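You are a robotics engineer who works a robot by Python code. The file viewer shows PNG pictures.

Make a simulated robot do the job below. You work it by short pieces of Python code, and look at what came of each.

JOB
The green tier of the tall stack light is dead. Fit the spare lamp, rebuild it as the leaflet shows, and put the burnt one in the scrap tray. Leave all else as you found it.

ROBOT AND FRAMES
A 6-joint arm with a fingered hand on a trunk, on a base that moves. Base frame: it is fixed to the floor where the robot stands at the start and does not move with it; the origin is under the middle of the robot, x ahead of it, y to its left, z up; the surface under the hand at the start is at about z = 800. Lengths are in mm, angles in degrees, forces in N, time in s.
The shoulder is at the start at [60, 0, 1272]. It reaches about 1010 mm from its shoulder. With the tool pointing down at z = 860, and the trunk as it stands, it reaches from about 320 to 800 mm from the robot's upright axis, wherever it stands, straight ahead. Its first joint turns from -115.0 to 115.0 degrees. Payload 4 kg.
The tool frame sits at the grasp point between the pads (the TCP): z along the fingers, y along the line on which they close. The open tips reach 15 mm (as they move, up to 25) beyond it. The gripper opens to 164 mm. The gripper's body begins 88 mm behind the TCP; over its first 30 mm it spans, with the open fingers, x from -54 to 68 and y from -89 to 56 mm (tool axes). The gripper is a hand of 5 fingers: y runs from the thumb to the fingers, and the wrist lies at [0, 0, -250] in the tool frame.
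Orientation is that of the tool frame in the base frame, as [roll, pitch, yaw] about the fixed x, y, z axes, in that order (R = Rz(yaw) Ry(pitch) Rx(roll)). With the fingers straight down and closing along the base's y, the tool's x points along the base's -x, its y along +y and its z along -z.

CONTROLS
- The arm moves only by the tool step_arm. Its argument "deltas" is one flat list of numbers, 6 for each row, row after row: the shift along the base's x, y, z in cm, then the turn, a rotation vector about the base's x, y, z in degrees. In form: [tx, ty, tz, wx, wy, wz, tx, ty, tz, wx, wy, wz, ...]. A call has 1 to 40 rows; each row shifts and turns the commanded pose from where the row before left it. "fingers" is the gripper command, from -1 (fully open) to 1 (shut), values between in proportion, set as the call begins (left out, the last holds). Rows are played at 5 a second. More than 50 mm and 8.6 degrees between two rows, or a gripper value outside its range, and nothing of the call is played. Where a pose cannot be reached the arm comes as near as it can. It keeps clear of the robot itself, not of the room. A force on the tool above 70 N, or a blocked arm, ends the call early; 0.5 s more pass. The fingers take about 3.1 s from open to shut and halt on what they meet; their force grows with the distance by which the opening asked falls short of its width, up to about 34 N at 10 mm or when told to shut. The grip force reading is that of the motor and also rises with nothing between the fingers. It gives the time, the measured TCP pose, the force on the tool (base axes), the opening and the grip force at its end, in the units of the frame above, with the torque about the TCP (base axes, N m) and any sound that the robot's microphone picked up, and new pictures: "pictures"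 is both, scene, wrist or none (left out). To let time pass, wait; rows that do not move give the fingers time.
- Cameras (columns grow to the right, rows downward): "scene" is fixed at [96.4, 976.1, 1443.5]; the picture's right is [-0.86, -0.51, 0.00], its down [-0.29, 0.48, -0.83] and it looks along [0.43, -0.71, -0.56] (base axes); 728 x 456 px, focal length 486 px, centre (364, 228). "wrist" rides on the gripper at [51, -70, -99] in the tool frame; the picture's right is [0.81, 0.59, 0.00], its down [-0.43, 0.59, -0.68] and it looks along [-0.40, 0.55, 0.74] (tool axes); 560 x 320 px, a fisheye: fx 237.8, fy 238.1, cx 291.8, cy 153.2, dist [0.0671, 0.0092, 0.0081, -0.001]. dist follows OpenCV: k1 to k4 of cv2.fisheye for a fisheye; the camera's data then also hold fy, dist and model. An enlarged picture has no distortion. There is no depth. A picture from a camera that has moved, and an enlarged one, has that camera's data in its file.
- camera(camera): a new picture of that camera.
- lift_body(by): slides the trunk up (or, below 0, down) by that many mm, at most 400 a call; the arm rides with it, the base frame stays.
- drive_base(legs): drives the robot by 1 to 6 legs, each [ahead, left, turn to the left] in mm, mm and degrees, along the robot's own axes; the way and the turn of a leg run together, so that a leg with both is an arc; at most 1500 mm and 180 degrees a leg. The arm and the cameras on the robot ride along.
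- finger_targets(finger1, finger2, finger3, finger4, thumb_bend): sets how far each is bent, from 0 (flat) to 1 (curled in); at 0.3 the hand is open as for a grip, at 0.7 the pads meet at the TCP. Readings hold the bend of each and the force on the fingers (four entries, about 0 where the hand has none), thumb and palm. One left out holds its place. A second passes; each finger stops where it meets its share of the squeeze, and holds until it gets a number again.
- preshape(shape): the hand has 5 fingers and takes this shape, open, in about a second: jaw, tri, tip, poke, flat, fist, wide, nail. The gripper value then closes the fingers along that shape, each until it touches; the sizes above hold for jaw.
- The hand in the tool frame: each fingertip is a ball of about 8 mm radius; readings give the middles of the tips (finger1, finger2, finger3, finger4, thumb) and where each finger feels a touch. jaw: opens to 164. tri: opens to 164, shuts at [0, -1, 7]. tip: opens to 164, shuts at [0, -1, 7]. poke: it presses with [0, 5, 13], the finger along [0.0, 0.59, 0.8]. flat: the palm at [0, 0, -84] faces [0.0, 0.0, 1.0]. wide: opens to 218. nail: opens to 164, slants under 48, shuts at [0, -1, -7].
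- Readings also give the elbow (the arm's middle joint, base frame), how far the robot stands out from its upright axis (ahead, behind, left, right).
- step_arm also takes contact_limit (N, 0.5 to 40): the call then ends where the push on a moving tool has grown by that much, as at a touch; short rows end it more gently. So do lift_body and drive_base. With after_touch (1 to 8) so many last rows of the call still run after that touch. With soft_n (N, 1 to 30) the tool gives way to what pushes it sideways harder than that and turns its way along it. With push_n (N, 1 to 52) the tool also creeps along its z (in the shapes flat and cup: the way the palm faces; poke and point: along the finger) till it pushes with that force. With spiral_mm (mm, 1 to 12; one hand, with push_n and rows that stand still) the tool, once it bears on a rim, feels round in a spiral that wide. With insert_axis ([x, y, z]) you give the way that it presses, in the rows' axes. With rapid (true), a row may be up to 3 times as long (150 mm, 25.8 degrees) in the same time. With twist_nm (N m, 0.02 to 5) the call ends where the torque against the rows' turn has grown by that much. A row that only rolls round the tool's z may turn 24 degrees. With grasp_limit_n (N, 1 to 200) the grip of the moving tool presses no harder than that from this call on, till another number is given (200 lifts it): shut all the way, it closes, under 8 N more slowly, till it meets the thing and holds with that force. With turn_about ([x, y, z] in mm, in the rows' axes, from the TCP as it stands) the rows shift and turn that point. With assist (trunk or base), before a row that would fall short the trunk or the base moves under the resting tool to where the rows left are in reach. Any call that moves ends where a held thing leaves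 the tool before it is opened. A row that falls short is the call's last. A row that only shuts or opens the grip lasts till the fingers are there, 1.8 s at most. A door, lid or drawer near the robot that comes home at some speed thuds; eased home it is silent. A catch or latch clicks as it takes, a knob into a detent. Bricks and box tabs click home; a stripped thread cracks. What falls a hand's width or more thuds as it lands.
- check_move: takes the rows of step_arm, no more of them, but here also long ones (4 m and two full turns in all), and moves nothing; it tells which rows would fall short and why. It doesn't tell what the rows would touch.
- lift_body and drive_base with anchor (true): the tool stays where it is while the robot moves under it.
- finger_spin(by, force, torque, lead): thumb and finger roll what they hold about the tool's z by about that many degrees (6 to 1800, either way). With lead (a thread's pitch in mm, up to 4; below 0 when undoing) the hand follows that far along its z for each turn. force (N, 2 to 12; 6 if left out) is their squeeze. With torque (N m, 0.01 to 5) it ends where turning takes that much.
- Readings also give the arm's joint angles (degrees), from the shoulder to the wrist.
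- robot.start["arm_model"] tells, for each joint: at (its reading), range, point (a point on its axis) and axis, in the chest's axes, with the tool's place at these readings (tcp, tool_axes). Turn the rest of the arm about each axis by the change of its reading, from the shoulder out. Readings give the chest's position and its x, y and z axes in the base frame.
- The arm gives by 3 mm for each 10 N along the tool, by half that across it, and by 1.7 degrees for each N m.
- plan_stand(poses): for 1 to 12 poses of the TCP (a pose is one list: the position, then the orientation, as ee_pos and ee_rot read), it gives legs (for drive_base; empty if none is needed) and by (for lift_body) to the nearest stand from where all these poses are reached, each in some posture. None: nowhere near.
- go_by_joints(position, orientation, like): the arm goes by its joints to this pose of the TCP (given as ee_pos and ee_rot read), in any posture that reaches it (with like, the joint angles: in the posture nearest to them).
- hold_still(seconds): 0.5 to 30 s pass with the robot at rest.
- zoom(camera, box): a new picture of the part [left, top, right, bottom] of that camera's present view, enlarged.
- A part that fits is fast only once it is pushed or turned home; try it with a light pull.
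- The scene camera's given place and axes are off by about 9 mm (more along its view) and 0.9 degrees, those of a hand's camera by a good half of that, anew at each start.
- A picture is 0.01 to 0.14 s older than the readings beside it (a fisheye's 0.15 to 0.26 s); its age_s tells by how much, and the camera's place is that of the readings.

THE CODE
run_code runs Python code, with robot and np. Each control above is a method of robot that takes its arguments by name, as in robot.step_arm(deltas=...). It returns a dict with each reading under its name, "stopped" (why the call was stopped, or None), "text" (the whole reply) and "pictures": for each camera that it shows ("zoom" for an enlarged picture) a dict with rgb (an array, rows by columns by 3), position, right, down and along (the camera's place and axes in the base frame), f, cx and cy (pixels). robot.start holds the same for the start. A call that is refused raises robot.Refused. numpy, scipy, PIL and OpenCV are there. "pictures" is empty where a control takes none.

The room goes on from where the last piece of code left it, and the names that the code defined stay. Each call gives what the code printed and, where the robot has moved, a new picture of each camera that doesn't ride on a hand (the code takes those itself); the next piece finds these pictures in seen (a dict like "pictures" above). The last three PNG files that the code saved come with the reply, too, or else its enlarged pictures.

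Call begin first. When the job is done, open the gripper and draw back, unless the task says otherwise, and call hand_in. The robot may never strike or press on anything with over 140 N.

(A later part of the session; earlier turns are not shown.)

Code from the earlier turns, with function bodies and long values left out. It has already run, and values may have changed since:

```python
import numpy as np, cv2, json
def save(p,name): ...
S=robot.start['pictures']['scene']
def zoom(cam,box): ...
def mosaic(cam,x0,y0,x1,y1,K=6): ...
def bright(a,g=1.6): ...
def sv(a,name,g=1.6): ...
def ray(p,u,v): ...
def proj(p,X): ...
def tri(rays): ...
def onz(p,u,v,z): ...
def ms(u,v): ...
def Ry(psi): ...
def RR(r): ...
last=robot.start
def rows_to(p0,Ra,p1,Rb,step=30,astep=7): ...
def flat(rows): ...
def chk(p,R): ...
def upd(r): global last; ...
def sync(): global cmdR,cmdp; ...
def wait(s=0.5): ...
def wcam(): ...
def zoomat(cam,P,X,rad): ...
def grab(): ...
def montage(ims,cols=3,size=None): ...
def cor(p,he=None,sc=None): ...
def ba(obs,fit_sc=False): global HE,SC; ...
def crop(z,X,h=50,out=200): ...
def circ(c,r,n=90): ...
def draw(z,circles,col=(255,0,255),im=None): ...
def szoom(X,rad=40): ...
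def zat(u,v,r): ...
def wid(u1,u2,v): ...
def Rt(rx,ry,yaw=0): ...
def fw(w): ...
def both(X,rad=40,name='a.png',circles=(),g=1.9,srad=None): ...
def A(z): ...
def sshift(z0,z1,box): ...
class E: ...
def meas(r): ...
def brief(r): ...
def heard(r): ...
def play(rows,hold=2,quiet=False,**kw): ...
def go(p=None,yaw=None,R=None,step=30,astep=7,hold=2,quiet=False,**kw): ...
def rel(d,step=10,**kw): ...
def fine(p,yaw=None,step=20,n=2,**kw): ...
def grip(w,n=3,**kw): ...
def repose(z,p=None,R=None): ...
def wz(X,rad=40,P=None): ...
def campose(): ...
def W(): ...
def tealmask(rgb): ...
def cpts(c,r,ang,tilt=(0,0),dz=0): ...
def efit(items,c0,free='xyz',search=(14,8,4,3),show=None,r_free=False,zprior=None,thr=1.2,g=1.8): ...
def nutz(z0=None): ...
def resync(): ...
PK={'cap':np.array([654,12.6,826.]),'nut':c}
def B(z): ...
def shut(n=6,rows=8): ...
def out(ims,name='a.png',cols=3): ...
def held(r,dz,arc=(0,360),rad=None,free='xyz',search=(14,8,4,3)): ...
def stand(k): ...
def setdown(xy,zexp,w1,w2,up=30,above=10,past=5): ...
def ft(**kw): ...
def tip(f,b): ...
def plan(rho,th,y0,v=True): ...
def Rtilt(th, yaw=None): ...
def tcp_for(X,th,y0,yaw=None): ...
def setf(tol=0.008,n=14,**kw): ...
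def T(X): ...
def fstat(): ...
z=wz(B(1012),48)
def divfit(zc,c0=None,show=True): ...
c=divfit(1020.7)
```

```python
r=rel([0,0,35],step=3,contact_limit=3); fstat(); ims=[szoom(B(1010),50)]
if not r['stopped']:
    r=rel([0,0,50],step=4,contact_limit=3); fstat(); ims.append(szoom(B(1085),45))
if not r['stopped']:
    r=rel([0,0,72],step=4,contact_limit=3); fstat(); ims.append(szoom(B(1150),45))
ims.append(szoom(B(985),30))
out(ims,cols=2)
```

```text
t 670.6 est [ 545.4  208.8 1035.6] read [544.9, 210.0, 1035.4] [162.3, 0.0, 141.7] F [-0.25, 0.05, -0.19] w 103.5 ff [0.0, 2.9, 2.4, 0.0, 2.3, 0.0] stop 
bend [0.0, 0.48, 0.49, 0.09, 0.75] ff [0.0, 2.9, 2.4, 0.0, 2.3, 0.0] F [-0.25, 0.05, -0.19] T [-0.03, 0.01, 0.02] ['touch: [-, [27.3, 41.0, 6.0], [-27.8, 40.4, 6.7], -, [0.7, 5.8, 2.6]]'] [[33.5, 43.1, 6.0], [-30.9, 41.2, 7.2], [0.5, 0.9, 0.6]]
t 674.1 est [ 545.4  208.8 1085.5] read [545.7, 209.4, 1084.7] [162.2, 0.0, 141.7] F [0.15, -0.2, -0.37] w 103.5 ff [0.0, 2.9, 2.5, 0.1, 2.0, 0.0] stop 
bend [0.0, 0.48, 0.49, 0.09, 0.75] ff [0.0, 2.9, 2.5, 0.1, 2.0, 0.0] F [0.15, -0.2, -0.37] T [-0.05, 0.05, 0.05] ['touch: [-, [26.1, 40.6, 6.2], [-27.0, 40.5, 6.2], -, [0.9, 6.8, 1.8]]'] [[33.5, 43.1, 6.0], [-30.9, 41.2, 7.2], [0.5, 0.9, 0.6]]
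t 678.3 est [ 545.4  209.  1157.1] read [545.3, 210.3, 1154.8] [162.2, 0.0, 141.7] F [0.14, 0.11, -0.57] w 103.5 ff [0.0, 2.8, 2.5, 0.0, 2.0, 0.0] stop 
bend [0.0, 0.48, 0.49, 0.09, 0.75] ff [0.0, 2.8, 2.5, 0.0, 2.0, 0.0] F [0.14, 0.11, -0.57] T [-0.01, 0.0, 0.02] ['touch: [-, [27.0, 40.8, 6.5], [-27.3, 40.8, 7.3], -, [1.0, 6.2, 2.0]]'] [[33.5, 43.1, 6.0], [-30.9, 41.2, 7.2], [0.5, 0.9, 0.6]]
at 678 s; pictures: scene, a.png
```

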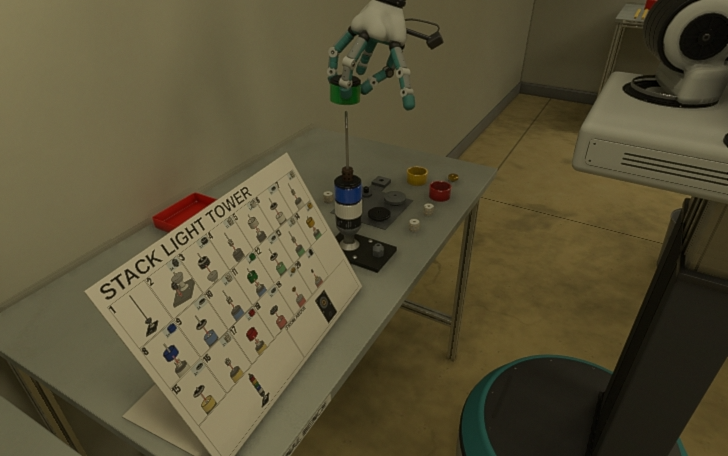

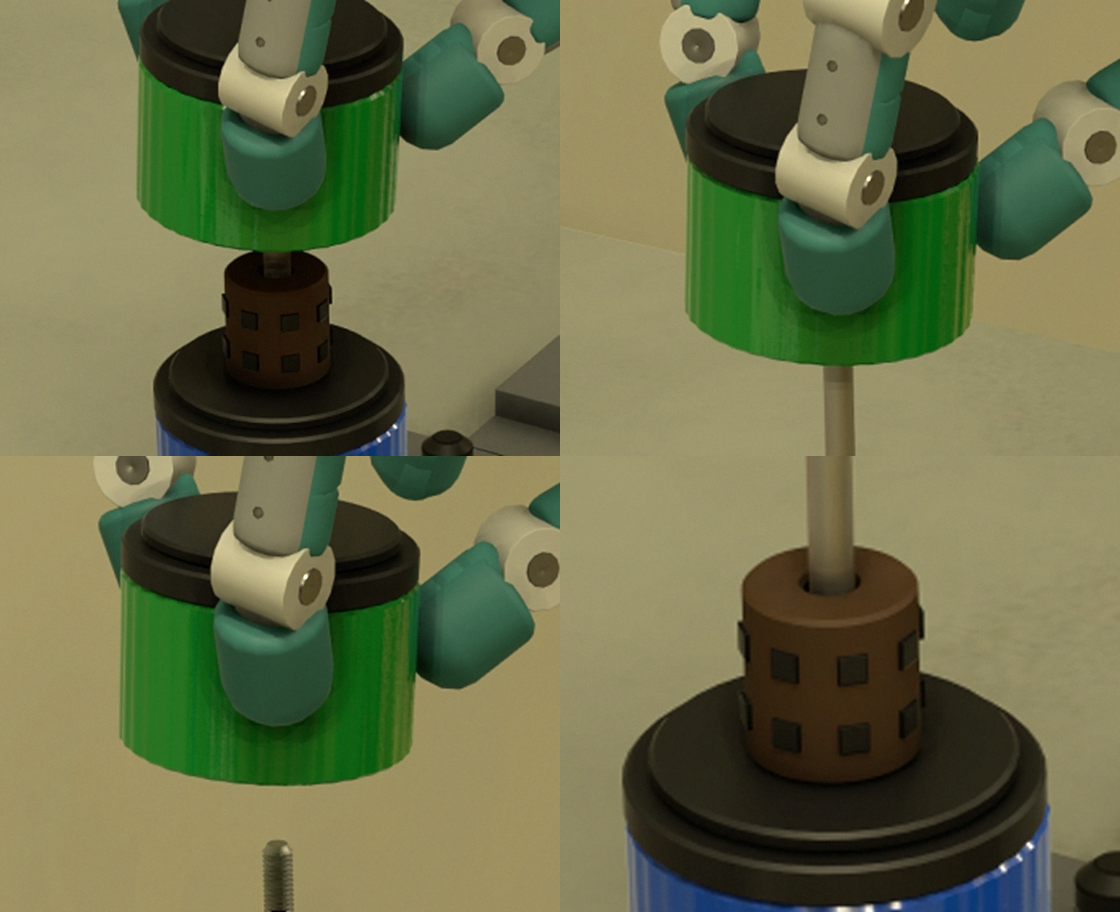

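```python
print('table corners',onz(cor(S),497,170,800),onz(cor(S),316,125,800))
TH,Y0=14.5,35.5
Xg=np.array([700,-195,822.])
go(E.p+[20,-170,5],step=15,quiet=True)
go(tcp_for([700,-195,1000],TH,Y0),R=Rtilt(TH),step=15,quiet=True); fstat()
go(tcp_for([700,-195,845],TH,Y0),R=Rtilt(TH),step=12); fstat()
print(robot.check_move(deltas=[0,0,-2.5,0,0,0])['text'])
out([szoom([700,-195,835],50),W(),wz([700,-195,845],50)])
```

```text
table corners [ 404.23 -307.94  800.  ] [1053.05 -323.35  800.  ]
bend [0.0, 0.48, 0.49, 0.09, 0.75] ff [0.0, 2.9, 2.5, 0.0, 1.9, 0.0] F [-0.08, 0.23, -0.43] T [0.01, 0.02, -0.03] ['touch: [-, [27.3, 41.0, 5.8], [-27.3, 41.1, 6.6], -, [1.1, 6.8, 2.4]]'] [[33.5, 43.1, 6.0], [-30.9, 41.2, 7.2], [0.5, 0.9, 0.6]]
t 690.2 est [ 677.8 -224.   842.2] read [677.9, -224.8, 841.6] [165.3, -0.3, 142.2] F [-0.2, -0.1, -0.38] w 103.6 ff [0.0, 2.9, 2.5, 0.0, 1.8, 0.0] stop 
bend [0.0, 0.48, 0.49, 0.09, 0.75] ff [0.0, 2.9, 2.5, 0.0, 1.8, 0.0] F [-0.2, -0.1, -0.38] T [0.05, 0.04, -0.01] ['touch: [-, [27.3, 41.1, 6.4], [-27.4, 42.0, 7.2], -, [1.5, 7.0, 1.9]]'] [[33.5, 43.1, 6.0], [-30.9, 41.2, 7.2], [0.5, 0.9, 0.6]]
every row is in reach
fingertips at the last pose, as now bent (base frame): [[566.0, -185.0, 818.0], [678.0, -170.0, 822.0], [728.0, -210.0, 820.0], [741.0, -321.0, 817.0], [678.0, -223.0, 816.0]]
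at 690 s; pictures: scene, a.png
```

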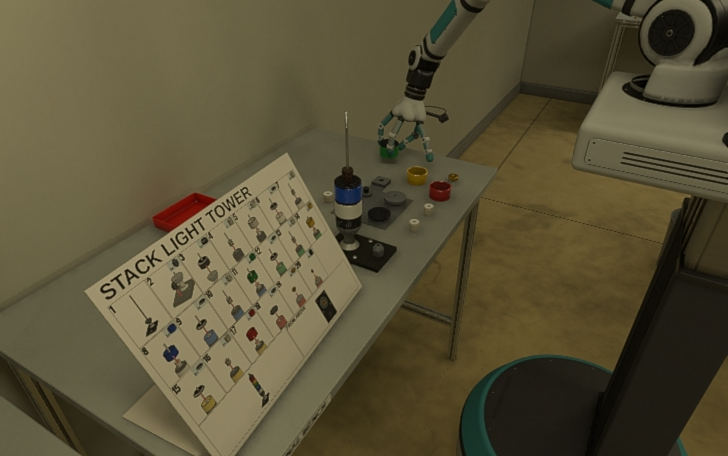

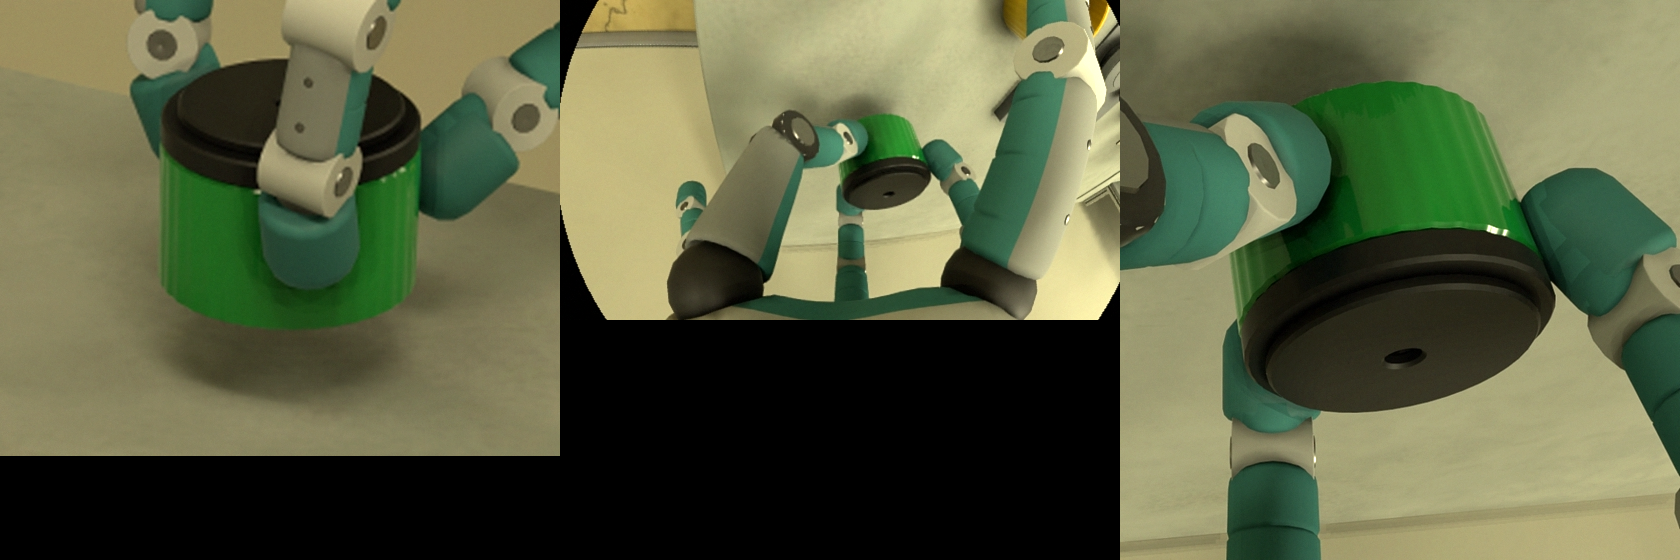

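```python
r=rel([0,0,-14],step=3,contact_limit=1.5); assert not r['stopped']
r=rel([0,0,-13],step=0.8,contact_limit=1.5); wait(0.5); fstat()
if r['stopped'] and abs(E.p[2]-819.5)<3.5:
    ft(finger2=0.43,finger3=0.43,thumb_bend=0.715); wait(1); fstat()
    rel([0,0,45],step=4,contact_limit=2)
c=divfit(0,[700,-195,837]); PK['greenunit']=c[:3]
out([szoom([700,-195,825],50)]+efit.ims)
```

```text
t 691.8 est [ 677.3 -224.3  828.8] read [677.4, -224.1, 829.2] [165.3, -0.3, 142.2] F [0.12, 0.33, -0.35] w 103.6 ff [0.0, 2.9, 2.5, 0.0, 1.8, 0.0] stop 
t 694.9 est [ 677.3 -224.3  819.9] read [676.7, -223.0, 819.9] [165.3, -0.2, 142.2] F [0.3, 0.6, 1.0] w 103.6 ff [0.1, 3.1, 2.7, 0.1, 2.0, 0.0] stop stopped in row 13: the force on the tool changed by as much 
bend [0.0, 0.48, 0.49, 0.09, 0.75] ff [0.0, 3.1, 2.6, 0.1, 2.0, 0.1] F [0.43, 0.4, 0.8] T [0.02, -0.04, 0.0] ['touch: [-, [26.7, 40.9, 5.5], [-26.9, 40.7, 7.2], -, [1.4, 6.8, 2.4]]'] [[33.5, 43.1, 6.0], [-30.9, 41.2, 7.2], [0.2, 0.9, -0.2]]
bend [0.0, 0.43, 0.43, 0.09, 0.7] ff [0.1, 0.0, 0.0, 0.0, 0.1, 0.0] F [0.0, 0.06, 0.05] T [0.04, 0.02, -0.01] [] [[37.7, 50.9, 6.3], [-37.0, 49.8, 6.6], [-0.4, -5.9, 5.1]]
t 700.3 est [ 677.3 -224.3  864.8] read [677.6, -224.4, 864.7] [165.3, -0.3, 142.2] F [-0.33, -0.26, 0.04] w 102.2 ff [0.0, 0.1, 0.0, 0.1, 0.0, 0.0] stop 
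div [ 697.88 -195.95  837.83   -0.3     0.86    0.  ] (86, 90)
at 700 s; pictures: scene, a.png
```

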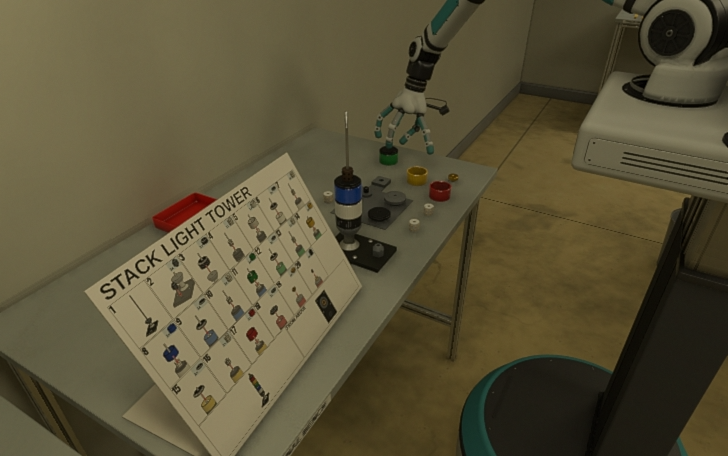

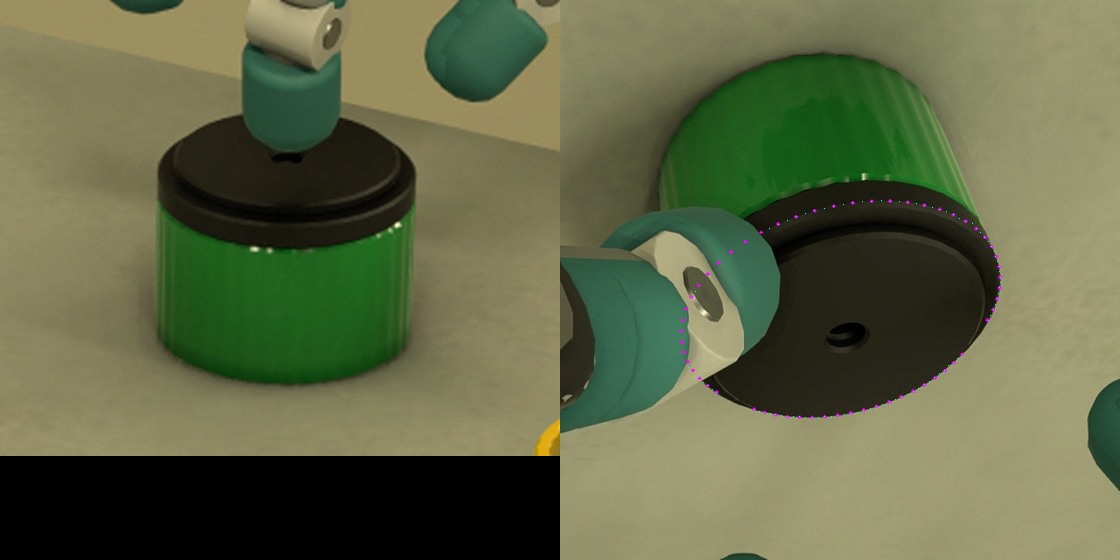

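```python
TH,Y0=26,16.5
plan(17,TH,Y0)
go(E.p+[0,0,150],step=25,quiet=True)
setf(finger2=0.55,finger3=0.55,thumb_bend=0.72)
go(T([580,50,1160]),R=Rtilt(TH),quiet=True); go(T(B(1160)),R=Rtilt(TH),quiet=True); go(T(B(1140)),R=Rtilt(TH),hold=3); W()
r=go(T(B(1035)),R=Rtilt(TH),step=5,contact_limit=2); assert not r['stopped']
z=wz(B(985),45); c=efit([(z,[(0,11.5,-60,200)])],B(999),'xyz'); print('burnt',c,efit.info); ims=efit.ims
c=efit([(z,[(0,28,-30,200)])],B(972),'xyz'); print('div9',c,efit.info); ims+=efit.ims
ims+=[szoom(B(1080),70)]
out(ims)
```

```text
rho 17 th 26 y0 16.5 {'finger2': (np.float64(0.608), np.float64(2.5), 72), 'thumb_bend': (np.float64(0.742), np.float64(-3.4), -180)} rod radial at palm 61.7
bend [0.0, 0.54, 0.55, 0.09, 0.72] [[111.9, -36.4, -11.2], [24.0, 32.9, 7.1], [-23.2, 31.8, 5.4], [-109.8, -36.6, -10.5], [-0.4, -4.9, 5.2]] [0.0, 0.0, 0.1, 0.1, 0.0, 0.1]
t 710.5 est [ 554.5  221.4 1138.9] read [553.9, 221.1, 1139.2] [154.2, -0.1, 141.7] F [0.18, 0.1, -0.22] w 102.6 ff [0.1, 0.1, 0.0, 0.0, 0.1, 0.0] stop 
t 715.5 est [ 554.4  221.8 1033.8] read [553.3, 222.6, 1033.7] [154.3, -0.1, 142.2] F [-0.55, -0.08, 0.01] w 102.6 ff [0.0, 0.0, 0.0, 0.1, 0.0, 0.1] stop 
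burnt [564.79 234.29 999.75] (47, 50)
div9 [566.12 235.1  971.59] (64, 67)
at 716 s; pictures: scene, a.png
```

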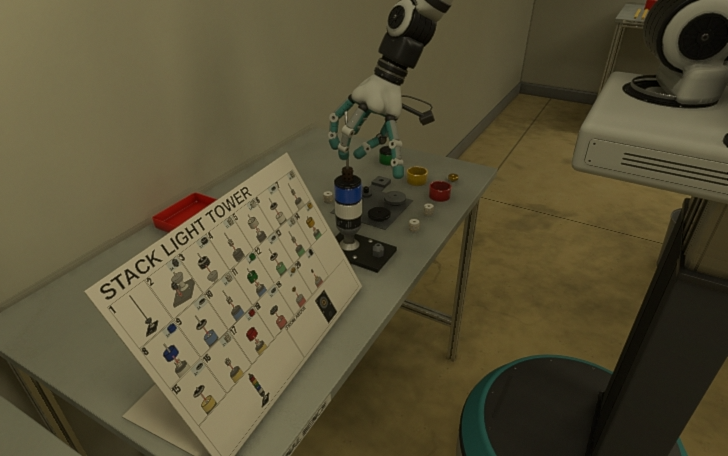

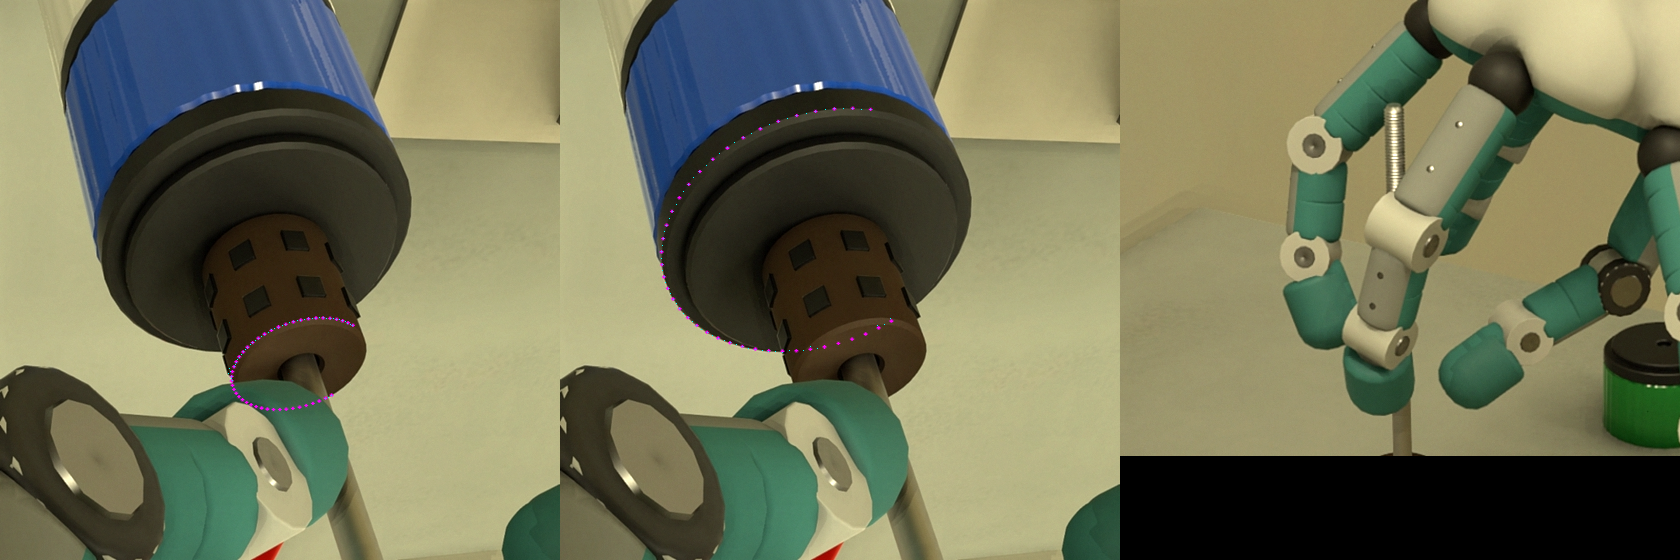

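```python
AX=np.array([565.4,235.0])
r=go(T(B(1002)),R=Rtilt(TH),step=3,contact_limit=1.5); assert not r['stopped']
r=go(T(B(994)),R=Rtilt(TH),step=1,contact_limit=1.5)
ims=[szoom(B(995),30),wz(B(992),32)]
if not r['stopped']:
    ft(finger2=0.66,finger3=0.66,thumb_bend=0.762); wait(1); fstat(); wait(1); fstat()
    ims+=[szoom(B(995),30),wz(B(992),32)]
out(ims,cols=2)
```

```text
t 718.5 est [ 554.6  221.  1000.7] read [555.2, 220.9, 1000.0] [153.8, 0.0, 142.2] F [0.13, -0.07, -0.15] w 102.6 ff [0.1, 0.0, 0.0, 0.0, 0.0, 0.0] stop 
t 720.7 est [554.5 221.1 992.7] read [554.6, 221.5, 992.5] [153.8, -0.1, 142.2] F [-0.1, -0.01, -0.69] w 102.6 ff [0.0, 0.1, 0.1, 0.0, 0.0, 0.1] stop 
bend [0.0, 0.6, 0.59, 0.09, 0.67] ff [0.1, 1.8, 1.4, 0.0, 0.6, 0.0] F [-0.21, -0.17, 0.27] T [-0.02, -0.03, 0.0] ['touch: [-, [11.6, 18.2, 8.3], [-9.5, 20.6, 9.3], -, [1.0, 5.5, 4.2]]'] [[15.6, 22.4, 10.3], [-16.9, 22.1, 10.0], [-0.5, -0.1, 0.8]]
bend [0.0, 0.6, 0.59, 0.09, 0.67] ff [0.0, 1.8, 2.0, 0.0, 0.1, 0.1] F [1.18, 0.91, 1.78] T [0.04, -0.09, 0.01] ['touch: [-, [10.7, 19.0, 8.6], [-9.9, 20.0, 8.8], -, -]'] [[15.6, 22.4, 10.3], [-16.9, 22.1, 10.0], [-0.3, -0.6, 0.1]]
at 724 s; pictures: scene, a.png
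```

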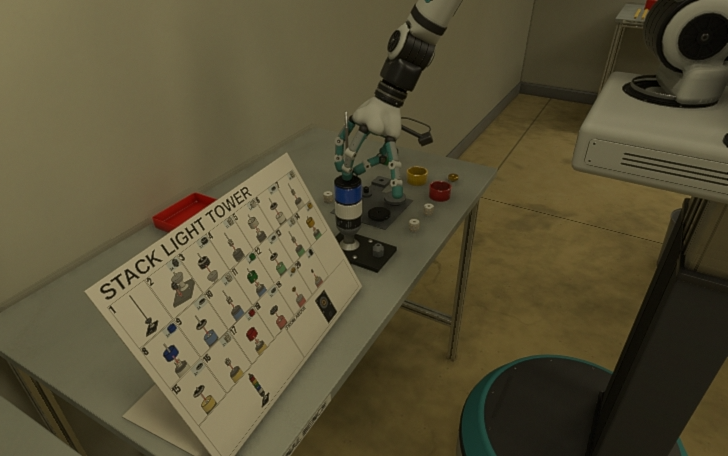

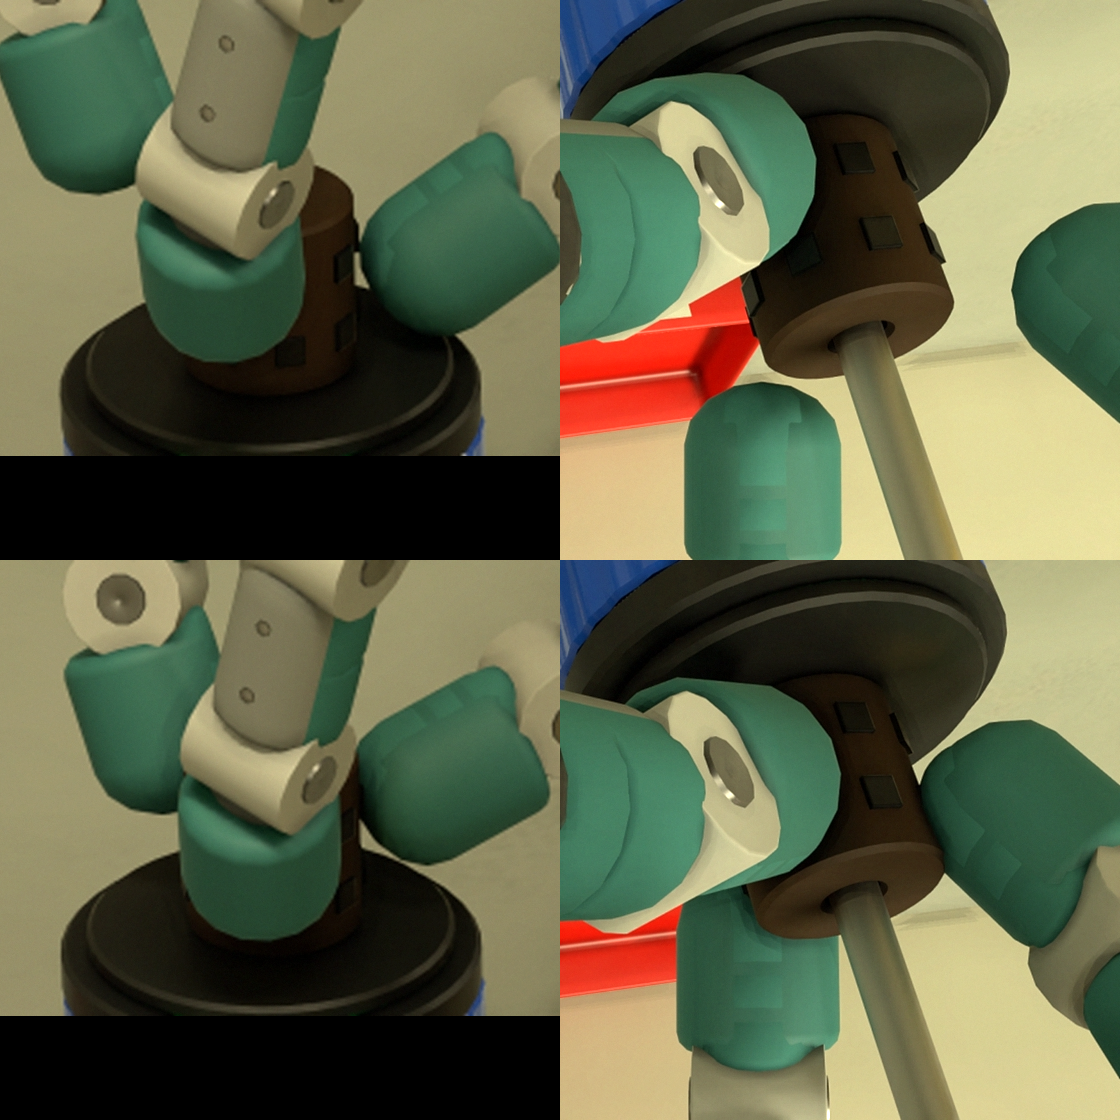

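```python
ft(thumb_bend=0.778); wait(0.7); fstat()
r=rel([0,0,10],step=1.5,contact_limit=4); fstat(); wait(1.5); fstat()
out([szoom(B(1000),30),wz(B(1002),32)])
```

```text
bend [0.0, 0.59, 0.59, 0.09, 0.71] ff [0.1, 2.4, 1.9, 0.1, 5.9, 0.1] F [-1.49, -2.21, 1.47] T [-0.01, 0.0, -0.02] ['touch: [-, [10.2, 20.0, 9.5], [-10.7, 22.0, 9.6], -, [1.2, 8.2, 4.8]]'] [[16.3, 23.5, 10.4], [-17.6, 22.7, 9.2], [0.0, 2.6, 0.4]]
t 727.6 est [ 554.6  221.2 1002.9] read [553.8, 221.9, 1003.3] [153.8, -0.1, 142.2] F [-1.28, -1.76, -0.96] w 104.5 ff [0.0, 2.0, 1.8, 0.1, 5.0, 0.0] stop 
bend [0.0, 0.59, 0.59, 0.09, 0.71] ff [0.0, 2.0, 1.8, 0.1, 5.0, 0.0] F [-1.28, -1.76, -0.96] T [-0.03, 0.02, 0.02] ['touch: [-, [10.6, 21.1, 8.6], [-11.2, 21.3, 8.9], -, [0.8, 8.5, 3.2]]'] [[16.3, 23.5, 10.4], [-17.6, 22.7, 9.2], [0.0, 2.6, 0.4]]
bend [0.0, 0.59, 0.59, 0.09, 0.71] ff [0.0, 2.1, 1.9, 0.0, 5.0, 0.0] F [-1.05, -2.23, -0.38] T [0.02, 0.03, -0.04] ['touch: [-, [10.7, 20.3, 8.3], [-10.6, 22.0, 9.4], -, [0.9, 8.0, 4.3]]'] [[16.3, 23.5, 10.4], [-17.6, 22.7, 9.2], [0.0, 2.6, 0.4]]
at 729 s; pictures: scene, a.png
```

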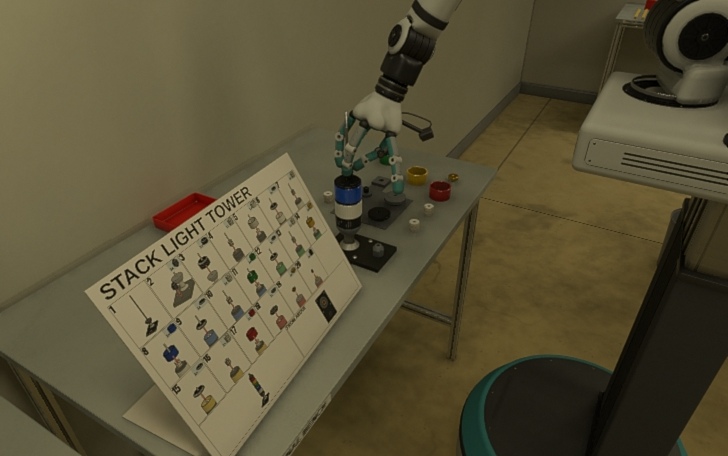

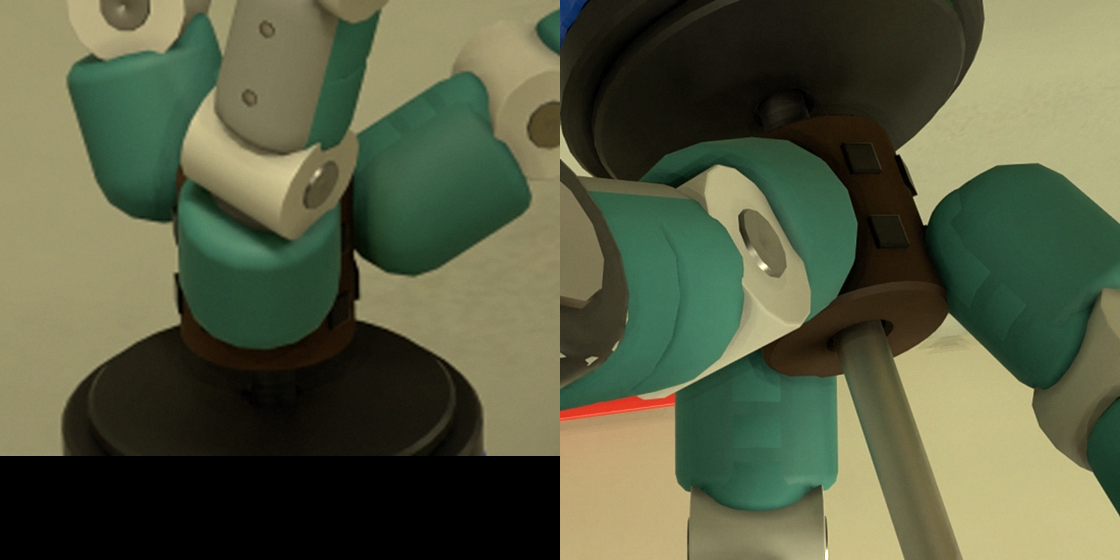

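```python
def relax(n=4,gain=0.3,tol=0.6):
    for i in range(n):
        wait(0.6); F=np.array(last['mean force'])
        if np.hypot(*F[:2])<tol: break
        d=F[:2]*gain; rel([d[0],d[1],0],quiet=True)
    fstat()
relax()
r=rel([0,0,40],step=3,contact_limit=3); relax()
out([szoom(B(1043),30),wz(B(1042),32)])
```

```text
bend [0.0, 0.59, 0.59, 0.09, 0.71] ff [0.0, 2.6, 1.8, 0.1, 3.5, 0.0] F [-0.01, -0.05, -0.39] T [-0.05, 0.02, 0.0] ['touch: [-, [11.7, 21.3, 10.0], [-11.0, 22.2, 9.1], -, [0.8, 9.2, 3.1]]'] [[16.7, 22.9, 9.7], [-17.6, 22.7, 9.2], [0.0, 2.6, 0.4]]
t 735.7 est [ 553.9  220.1 1042.6] read [553.6, 220.7, 1042.1] [153.8, 0.0, 142.2] F [-0.16, 0.18, 0.18] w 104.3 ff [0.0, 2.2, 1.6, 0.0, 2.2, 0.0] stop 
bend [0.0, 0.59, 0.59, 0.09, 0.74] ff [0.0, 2.2, 1.6, 0.1, 2.3, 0.0] F [0.04, -0.03, 0.08] T [0.02, 0.02, 0.01] ['touch: [-, [11.4, 21.0, 9.3], [-9.2, 21.5, 8.5], -, [1.0, 8.2, 3.7]]'] [[16.7, 22.9, 9.7], [-17.6, 22.7, 9.2], [0.0, 2.6, 0.4]]
at 736 s; pictures: scene, a.png
```

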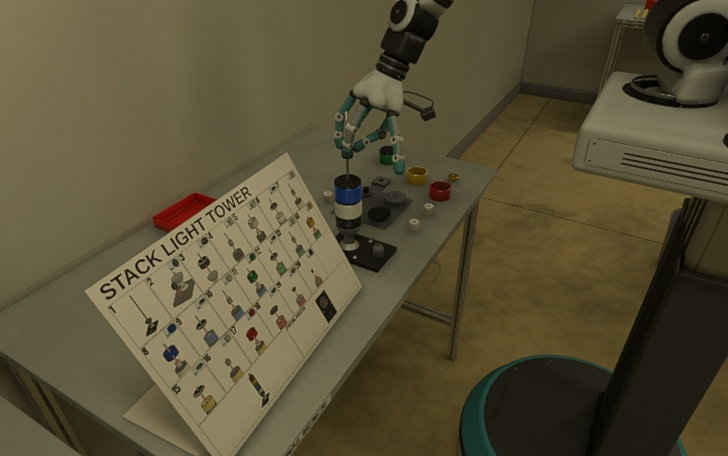

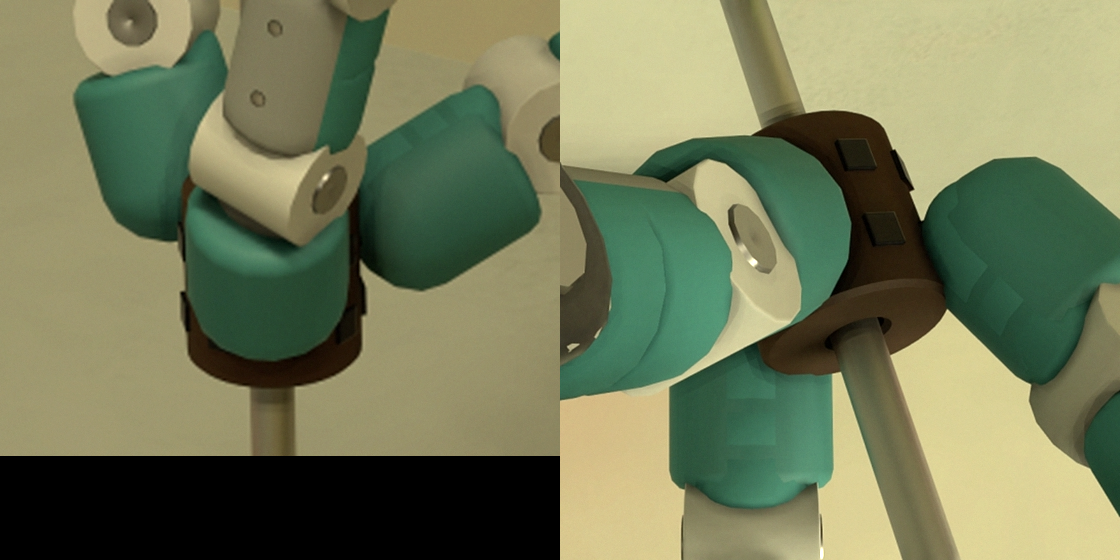

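```python
r=rel([0,0,60],step=4,contact_limit=3); fstat(); assert not r['stopped']
r=rel([0,0,40],step=4,contact_limit=3); fstat(); assert not r['stopped']
wait(2); fstat()
ims=[szoom(B(1132),30),wz(B(1132),32)]
r=rel([0,0,20],step=5)
ims.append(szoom(B(1000),50))
out(ims)
```

```text
t 740.2 est [ 553.9  220.  1102.6] read [554.3, 220.3, 1102.4] [153.8, -0.1, 142.2] F [0.07, -0.1, -0.31] w 104.3 ff [0.0, 2.2, 1.6, 0.0, 2.2, 0.0] stop 
bend [0.0, 0.59, 0.59, 0.09, 0.74] ff [0.0, 2.2, 1.6, 0.0, 2.2, 0.0] F [0.07, -0.1, -0.31] T [-0.02, 0.02, 0.0] ['touch: [-, [10.5, 21.3, 9.1], [-9.6, 21.5, 9.4], -, [0.9, 8.3, 3.9]]'] [[16.7, 22.9, 9.7], [-17.6, 22.7, 9.2], [0.0, 2.6, 0.4]]
t 742.7 est [ 553.8  220.  1142.6] read [553.7, 219.5, 1142.4] [153.8, -0.1, 142.2] F [0.17, -0.17, 0.1] w 104.3 ff [0.0, 2.1, 1.6, 0.1, 2.2, 0.1] stop 
bend [0.0, 0.59, 0.59, 0.09, 0.74] ff [0.0, 2.1, 1.6, 0.1, 2.2, 0.1] F [0.17, -0.17, 0.1] T [0.02, 0.03, -0.01] ['touch: [-, [11.0, 21.8, 8.9], [-9.7, 21.1, 9.2], -, [0.7, 8.3, 3.7]]'] [[16.7, 22.9, 9.7], [-17.6, 22.7, 9.2], [0.0, 2.6, 0.4]]
bend [0.0, 0.59, 0.59, 0.09, 0.74] ff [0.0, 2.3, 1.7, 0.0, 2.2, 0.0] F [0.04, -0.01, -0.2] T [-0.02, 0.0, -0.02] ['touch: [-, [10.7, 20.9, 9.4], [-10.5, 20.5, 8.5], -, [0.8, 7.8, 4.0]]'] [[16.7, 22.9, 9.7], [-17.6, 22.7, 9.2], [0.0, 2.6, 0.4]]
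t 746.0 est [ 553.8  220.2 1162.6] read [552.3, 221.1, 1163.4] [153.8, -0.1, 142.2] F [-0.22, 0.05, -0.33] w 104.3 ff [0.1, 2.3, 1.6, 0.1, 2.2, 0.1] stop
at 746 s; pictures: scene, a.png
```

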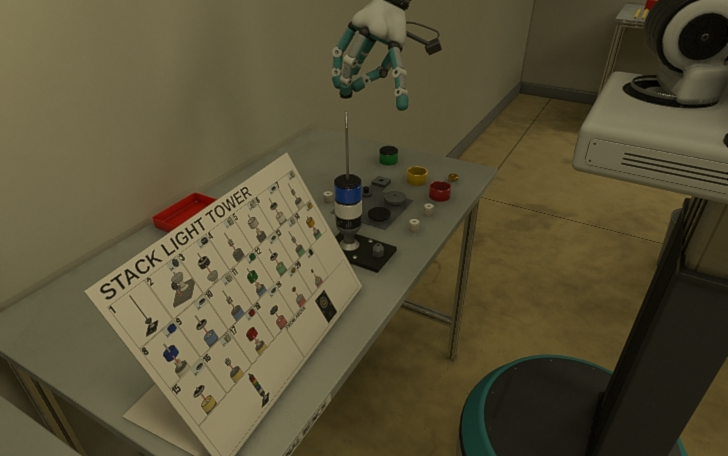

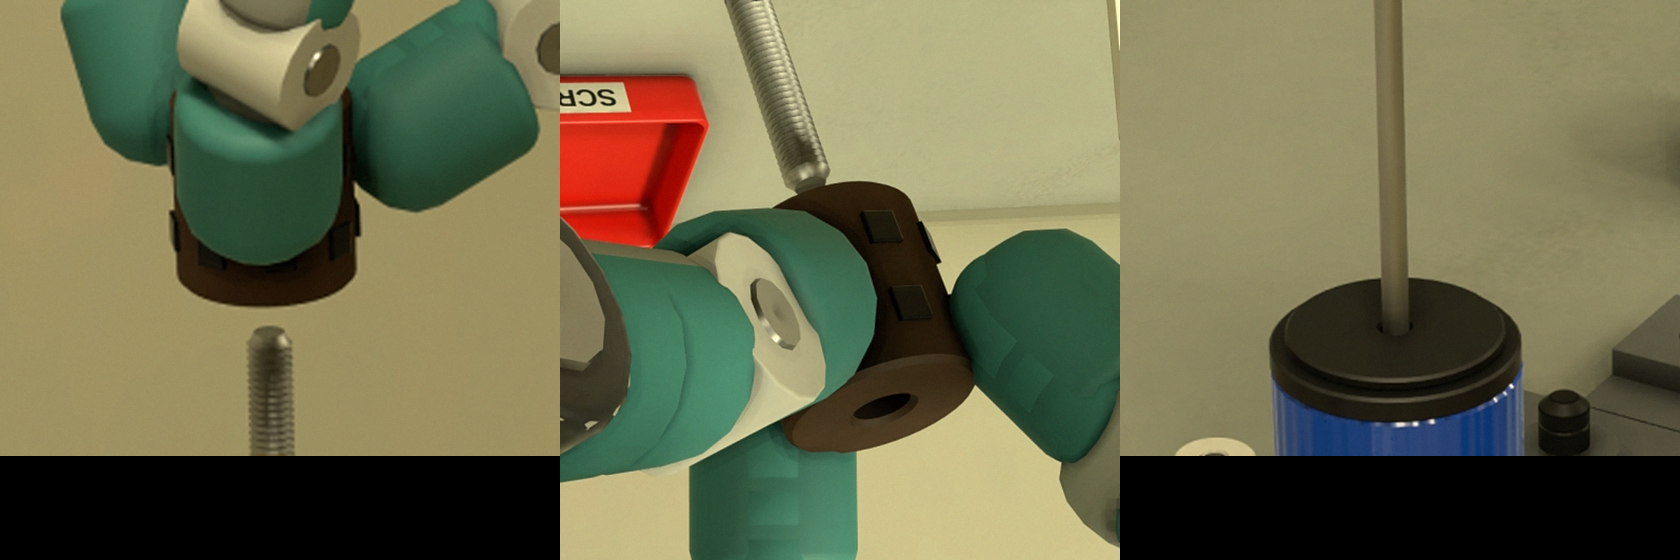

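```python
yb=15
Y0=18
Xb=np.array([745,-35,818.])
p=tcp_for(Xb,TH,Y0,yb); print(p,robot.check_move(deltas=flat(rows_to(E.p,E.R,p,Rtilt(TH,yb),1000,60)))['text'])
go(E.p+[60,-170,0],step=15,quiet=True)
go(p+[0,0,180],R=Rtilt(TH,yb),step=15,astep=4,quiet=True); fstat()
go(p+[0,0,20],R=Rtilt(TH,yb),step=12); fstat()
out([szoom(Xb+[0,0,10],70),W(),wz(Xb+[0,0,15],35)])
```

```text
[749.95 -53.46 816.13] would fall short: row 1 (row 1: joint 5 at its end (1 is at the shoulder); short by 9.0 mm and 1.0 degrees; the last pose is in reach with the trunk moved by -50.0 mm; with assist the robot looks for a place from which the rows are in reach)
fingertips at the last pose, as now bent (base frame): [[651.0, -118.0, 810.0], [727.0, -34.0, 817.0], [760.0, -25.0, 817.0], [866.0, -61.0, 810.0], [749.0, -50.0, 817.0]]
bend [0.0, 0.59, 0.59, 0.09, 0.74] ff [0.1, 2.1, 1.6, 0.0, 2.0, 0.0] F [0.22, -0.11, 0.36] T [0.02, 0.01, -0.01] ['touch: [-, [10.9, 21.2, 9.1], [-9.5, 21.0, 8.4], -, [1.2, 7.4, 3.7]]'] [[16.7, 22.9, 9.7], [-17.6, 22.7, 9.2], [0.0, 2.6, 0.4]]
t 756.5 est [749.2 -53.5 839.9] read [748.3, -53.6, 840.0] [153.8, 0.3, -164.8] F [1.0, 0.4, 0.3] w 104.3 ff [0.0, 2.1, 1.6, 0.0, 1.9, 0.0] stop 
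bend [0.0, 0.59, 0.59, 0.09, 0.74] ff [0.0, 2.1, 1.6, 0.0, 1.9, 0.0] F [1.0, 0.4, 0.3] T [0.01, -0.01, 0.04] ['touch: [-, [10.6, 21.5, 8.9], [-10.8, 20.7, 9.2], -, [1.7, 8.3, 3.3]]'] [[16.7, 22.9, 9.7], [-17.6, 22.7, 9.2], [0.0, 2.6, 0.4]]
at 756 s; pictures: scene, a.png
```

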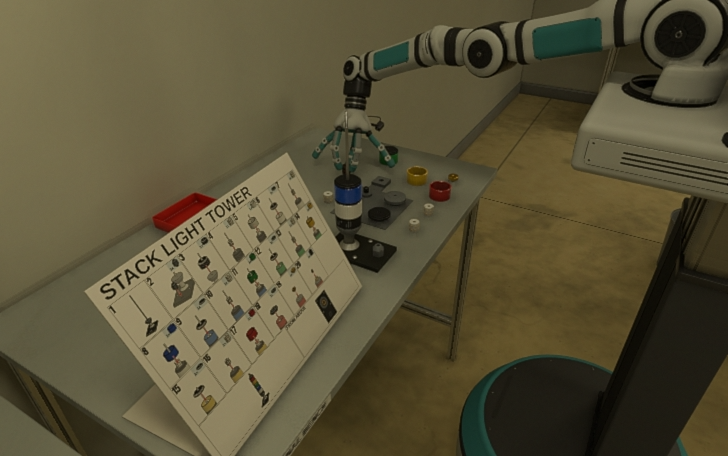

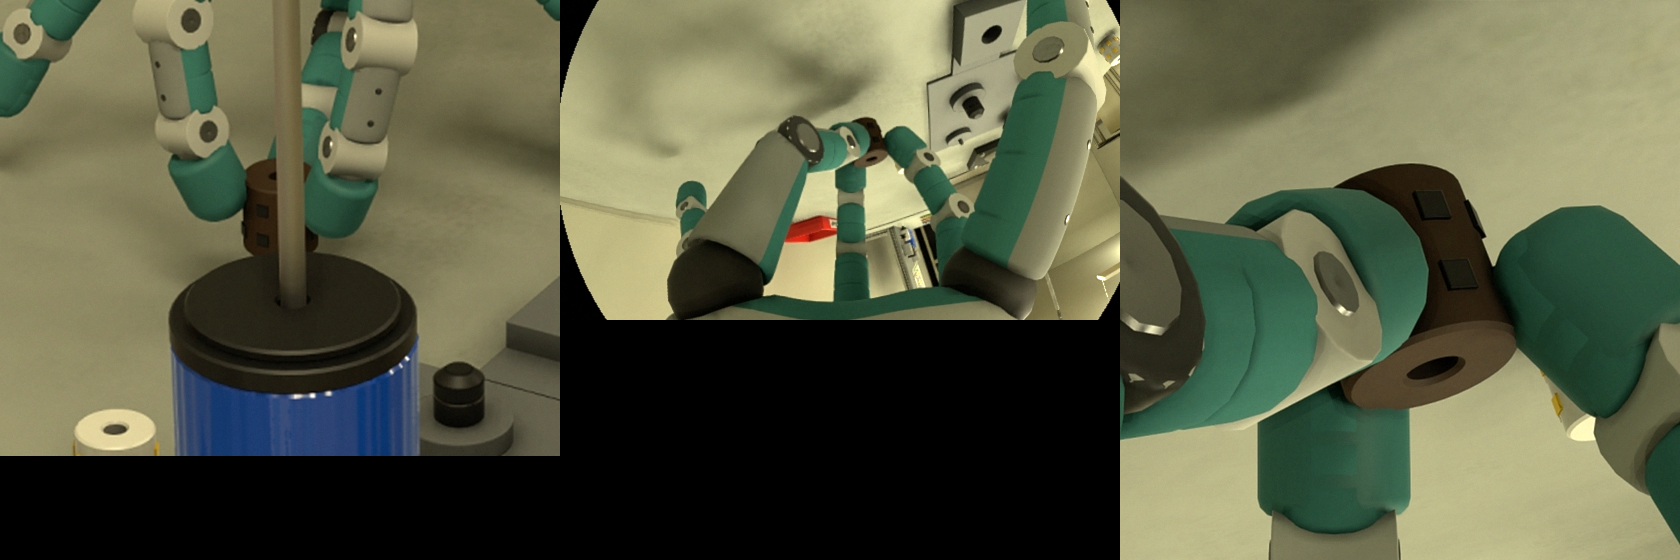

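```python
print(last['joint angles']); resync()
rel([0,0,100],step=15)
r=upd(robot.lift_body(by=-60)); wait(0.6); resync(); brief(last); print(last['joint angles'],last['chest position'])
print(robot.check_move(deltas=flat(rows_to(E.p,E.R,p-[0,0,4],Rtilt(TH,yb),1000,60)))['text'])
go(p+[0,0,12],R=Rtilt(TH,yb),step=8); W(); fstat(); print(last['joint angles'])
out([szoom(Xb+[0,0,10],70),W(),wz(Xb+[0,0,15],35)])
```

```text
[12.7, 98.1, 0.0, 14.3, 23.5, 81.0, -124.4]
t 758.9 est [748.9 -50.6 940.3] read [748.8, -50.5, 940.6] [154.2, 0.3, -164.9] F [-0.16, 0.06, 0.2] w 104.3 ff [0.1, 2.0, 1.6, 0.1, 2.0, 0.0] stop 
t 760.8 est [747.8 -53.5 879.9] read [747.9, -51.5, 879.5] [154.2, 0.3, -164.9] F [0.3, -0.21, 0.09] w 104.3 ff [0.0, 2.2, 1.5, 0.0, 2.0, 0.0] stop 
[12.5, 76.7, 0.0, 40.3, 23.6, 76.4, -126.1] [2.6, 1.2, 1213.5]
every row is in reach
fingertips at the last pose, as now bent (base frame): [[652.0, -118.0, 806.0], [727.0, -33.0, 813.0], [760.0, -25.0, 813.0], [866.0, -59.0, 805.0], [749.0, -49.0, 812.0]]
t 762.7 est [750.2 -53.1 828.2] read [750.8, -52.4, 828.2] [154.2, 0.2, -164.9] F [0.09, 0.21, -0.22] w 104.3 ff [0.0, 2.1, 1.7, 0.0, 2.0, 0.0] stop 
bend [0.0, 0.59, 0.59, 0.09, 0.74] ff [0.0, 2.1, 1.7, 0.0, 2.0, 0.0] F [0.09, 0.21, -0.22] T [0.0, 0.01, -0.01] ['touch: [-, [11.5, 21.4, 8.8], [-10.6, 21.2, 9.3], -, [0.2, 8.3, 4.7]]'] [[16.7, 22.9, 9.7], [-16.9, 22.2, 11.0], [0.0, 2.6, 0.4]]
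[12.5, 85.2, 0.0, 31.8, 23.6, 76.5, -126.0]
at 763 s; pictures: scene, a.png
```

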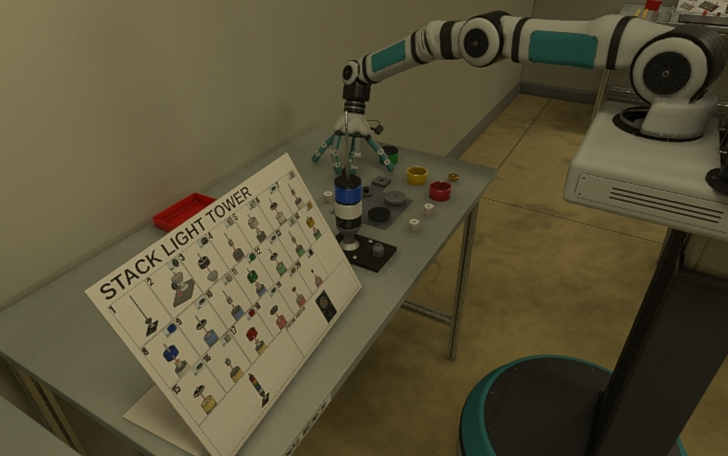

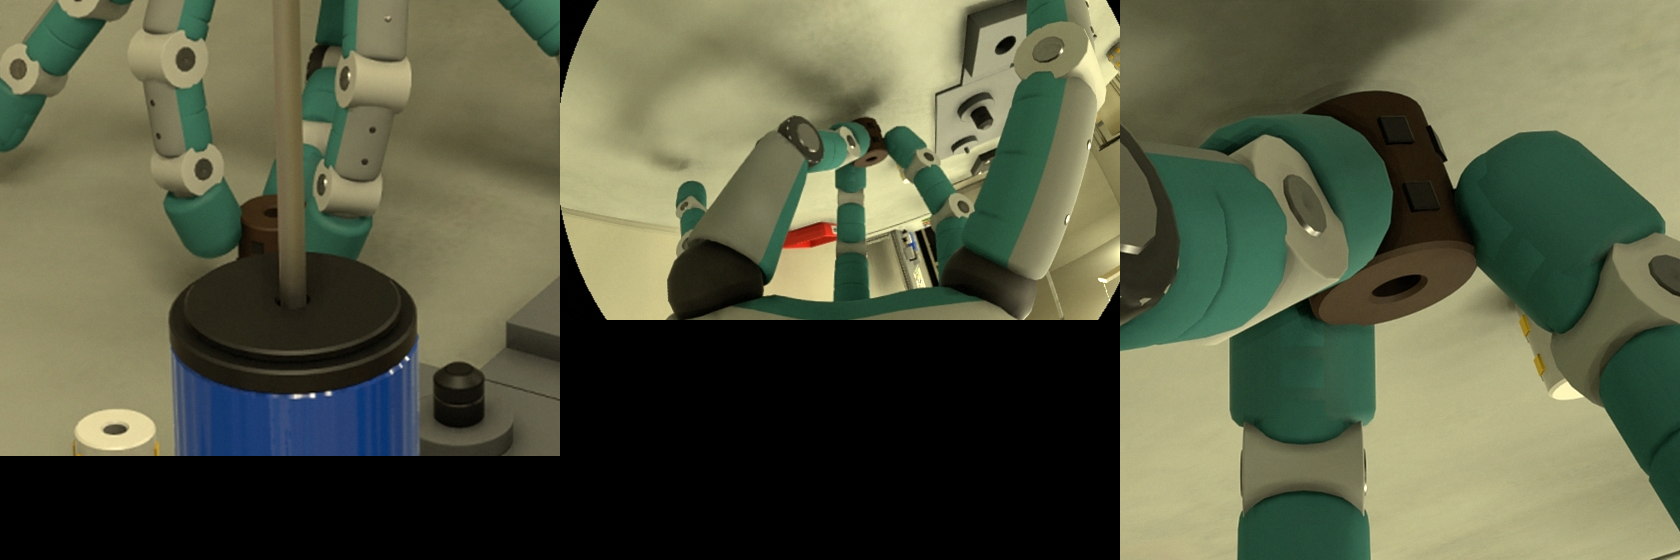

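```python
r=rel([0,0,-15],step=0.8,contact_limit=1.5); wait(0.5); fstat()
ims=[wz(Xb,35)]
if r['stopped'] and abs(E.p[2]-817)<3:
    ft(finger2=0.55,finger3=0.55,thumb_bend=0.735); wait(1); fstat()
    ims.append(wz(Xb,35))
    rel([0,0,40],step=3,contact_limit=2)
    ims.append(wz(Xb,35))
out(ims)
```

```text
t 766.4 est [750.4 -53.  818.1] read [750.9, -52.6, 818.1] [154.2, 0.3, -164.9] F [-1.0, -0.5, 0.2] w 104.4 ff [0.1, 2.2, 1.7, 0.0, 2.1, 0.1] stop stopped in row 16: the force on the tool changed by as much 
bend [0.0, 0.59, 0.59, 0.09, 0.74] ff [0.1, 2.2, 1.8, 0.1, 2.1, 0.0] F [-0.16, 0.08, 0.16] T [-0.01, 0.01, 0.0] ['touch: [-, [11.2, 20.9, 8.6], [-11.7, 20.7, 9.1], -, [0.7, 8.8, 2.3]]'] [[16.7, 22.9, 9.7], [-16.9, 22.2, 11.0], [0.0, 2.6, 0.4]]
bend [0.0, 0.55, 0.55, 0.09, 0.73] ff [0.0, 0.0, 0.0, 0.0, 0.0, 0.0] F [0.04, -0.17, -0.2] T [0.0, -0.01, 0.0] [] [[22.6, 31.9, 7.0], [-23.2, 30.6, 6.4], [-0.2, -2.8, 4.2]]
t 772.4 est [750.3 -52.7 858.4] read [749.6, -51.8, 858.4] [154.2, 0.3, -164.9] F [-0.27, 0.35, 0.31] w 102.6 ff [0.1, 0.1, 0.1, 0.1, 0.0, 0.0] stop
at 772 s; pictures: scene, a.png
```

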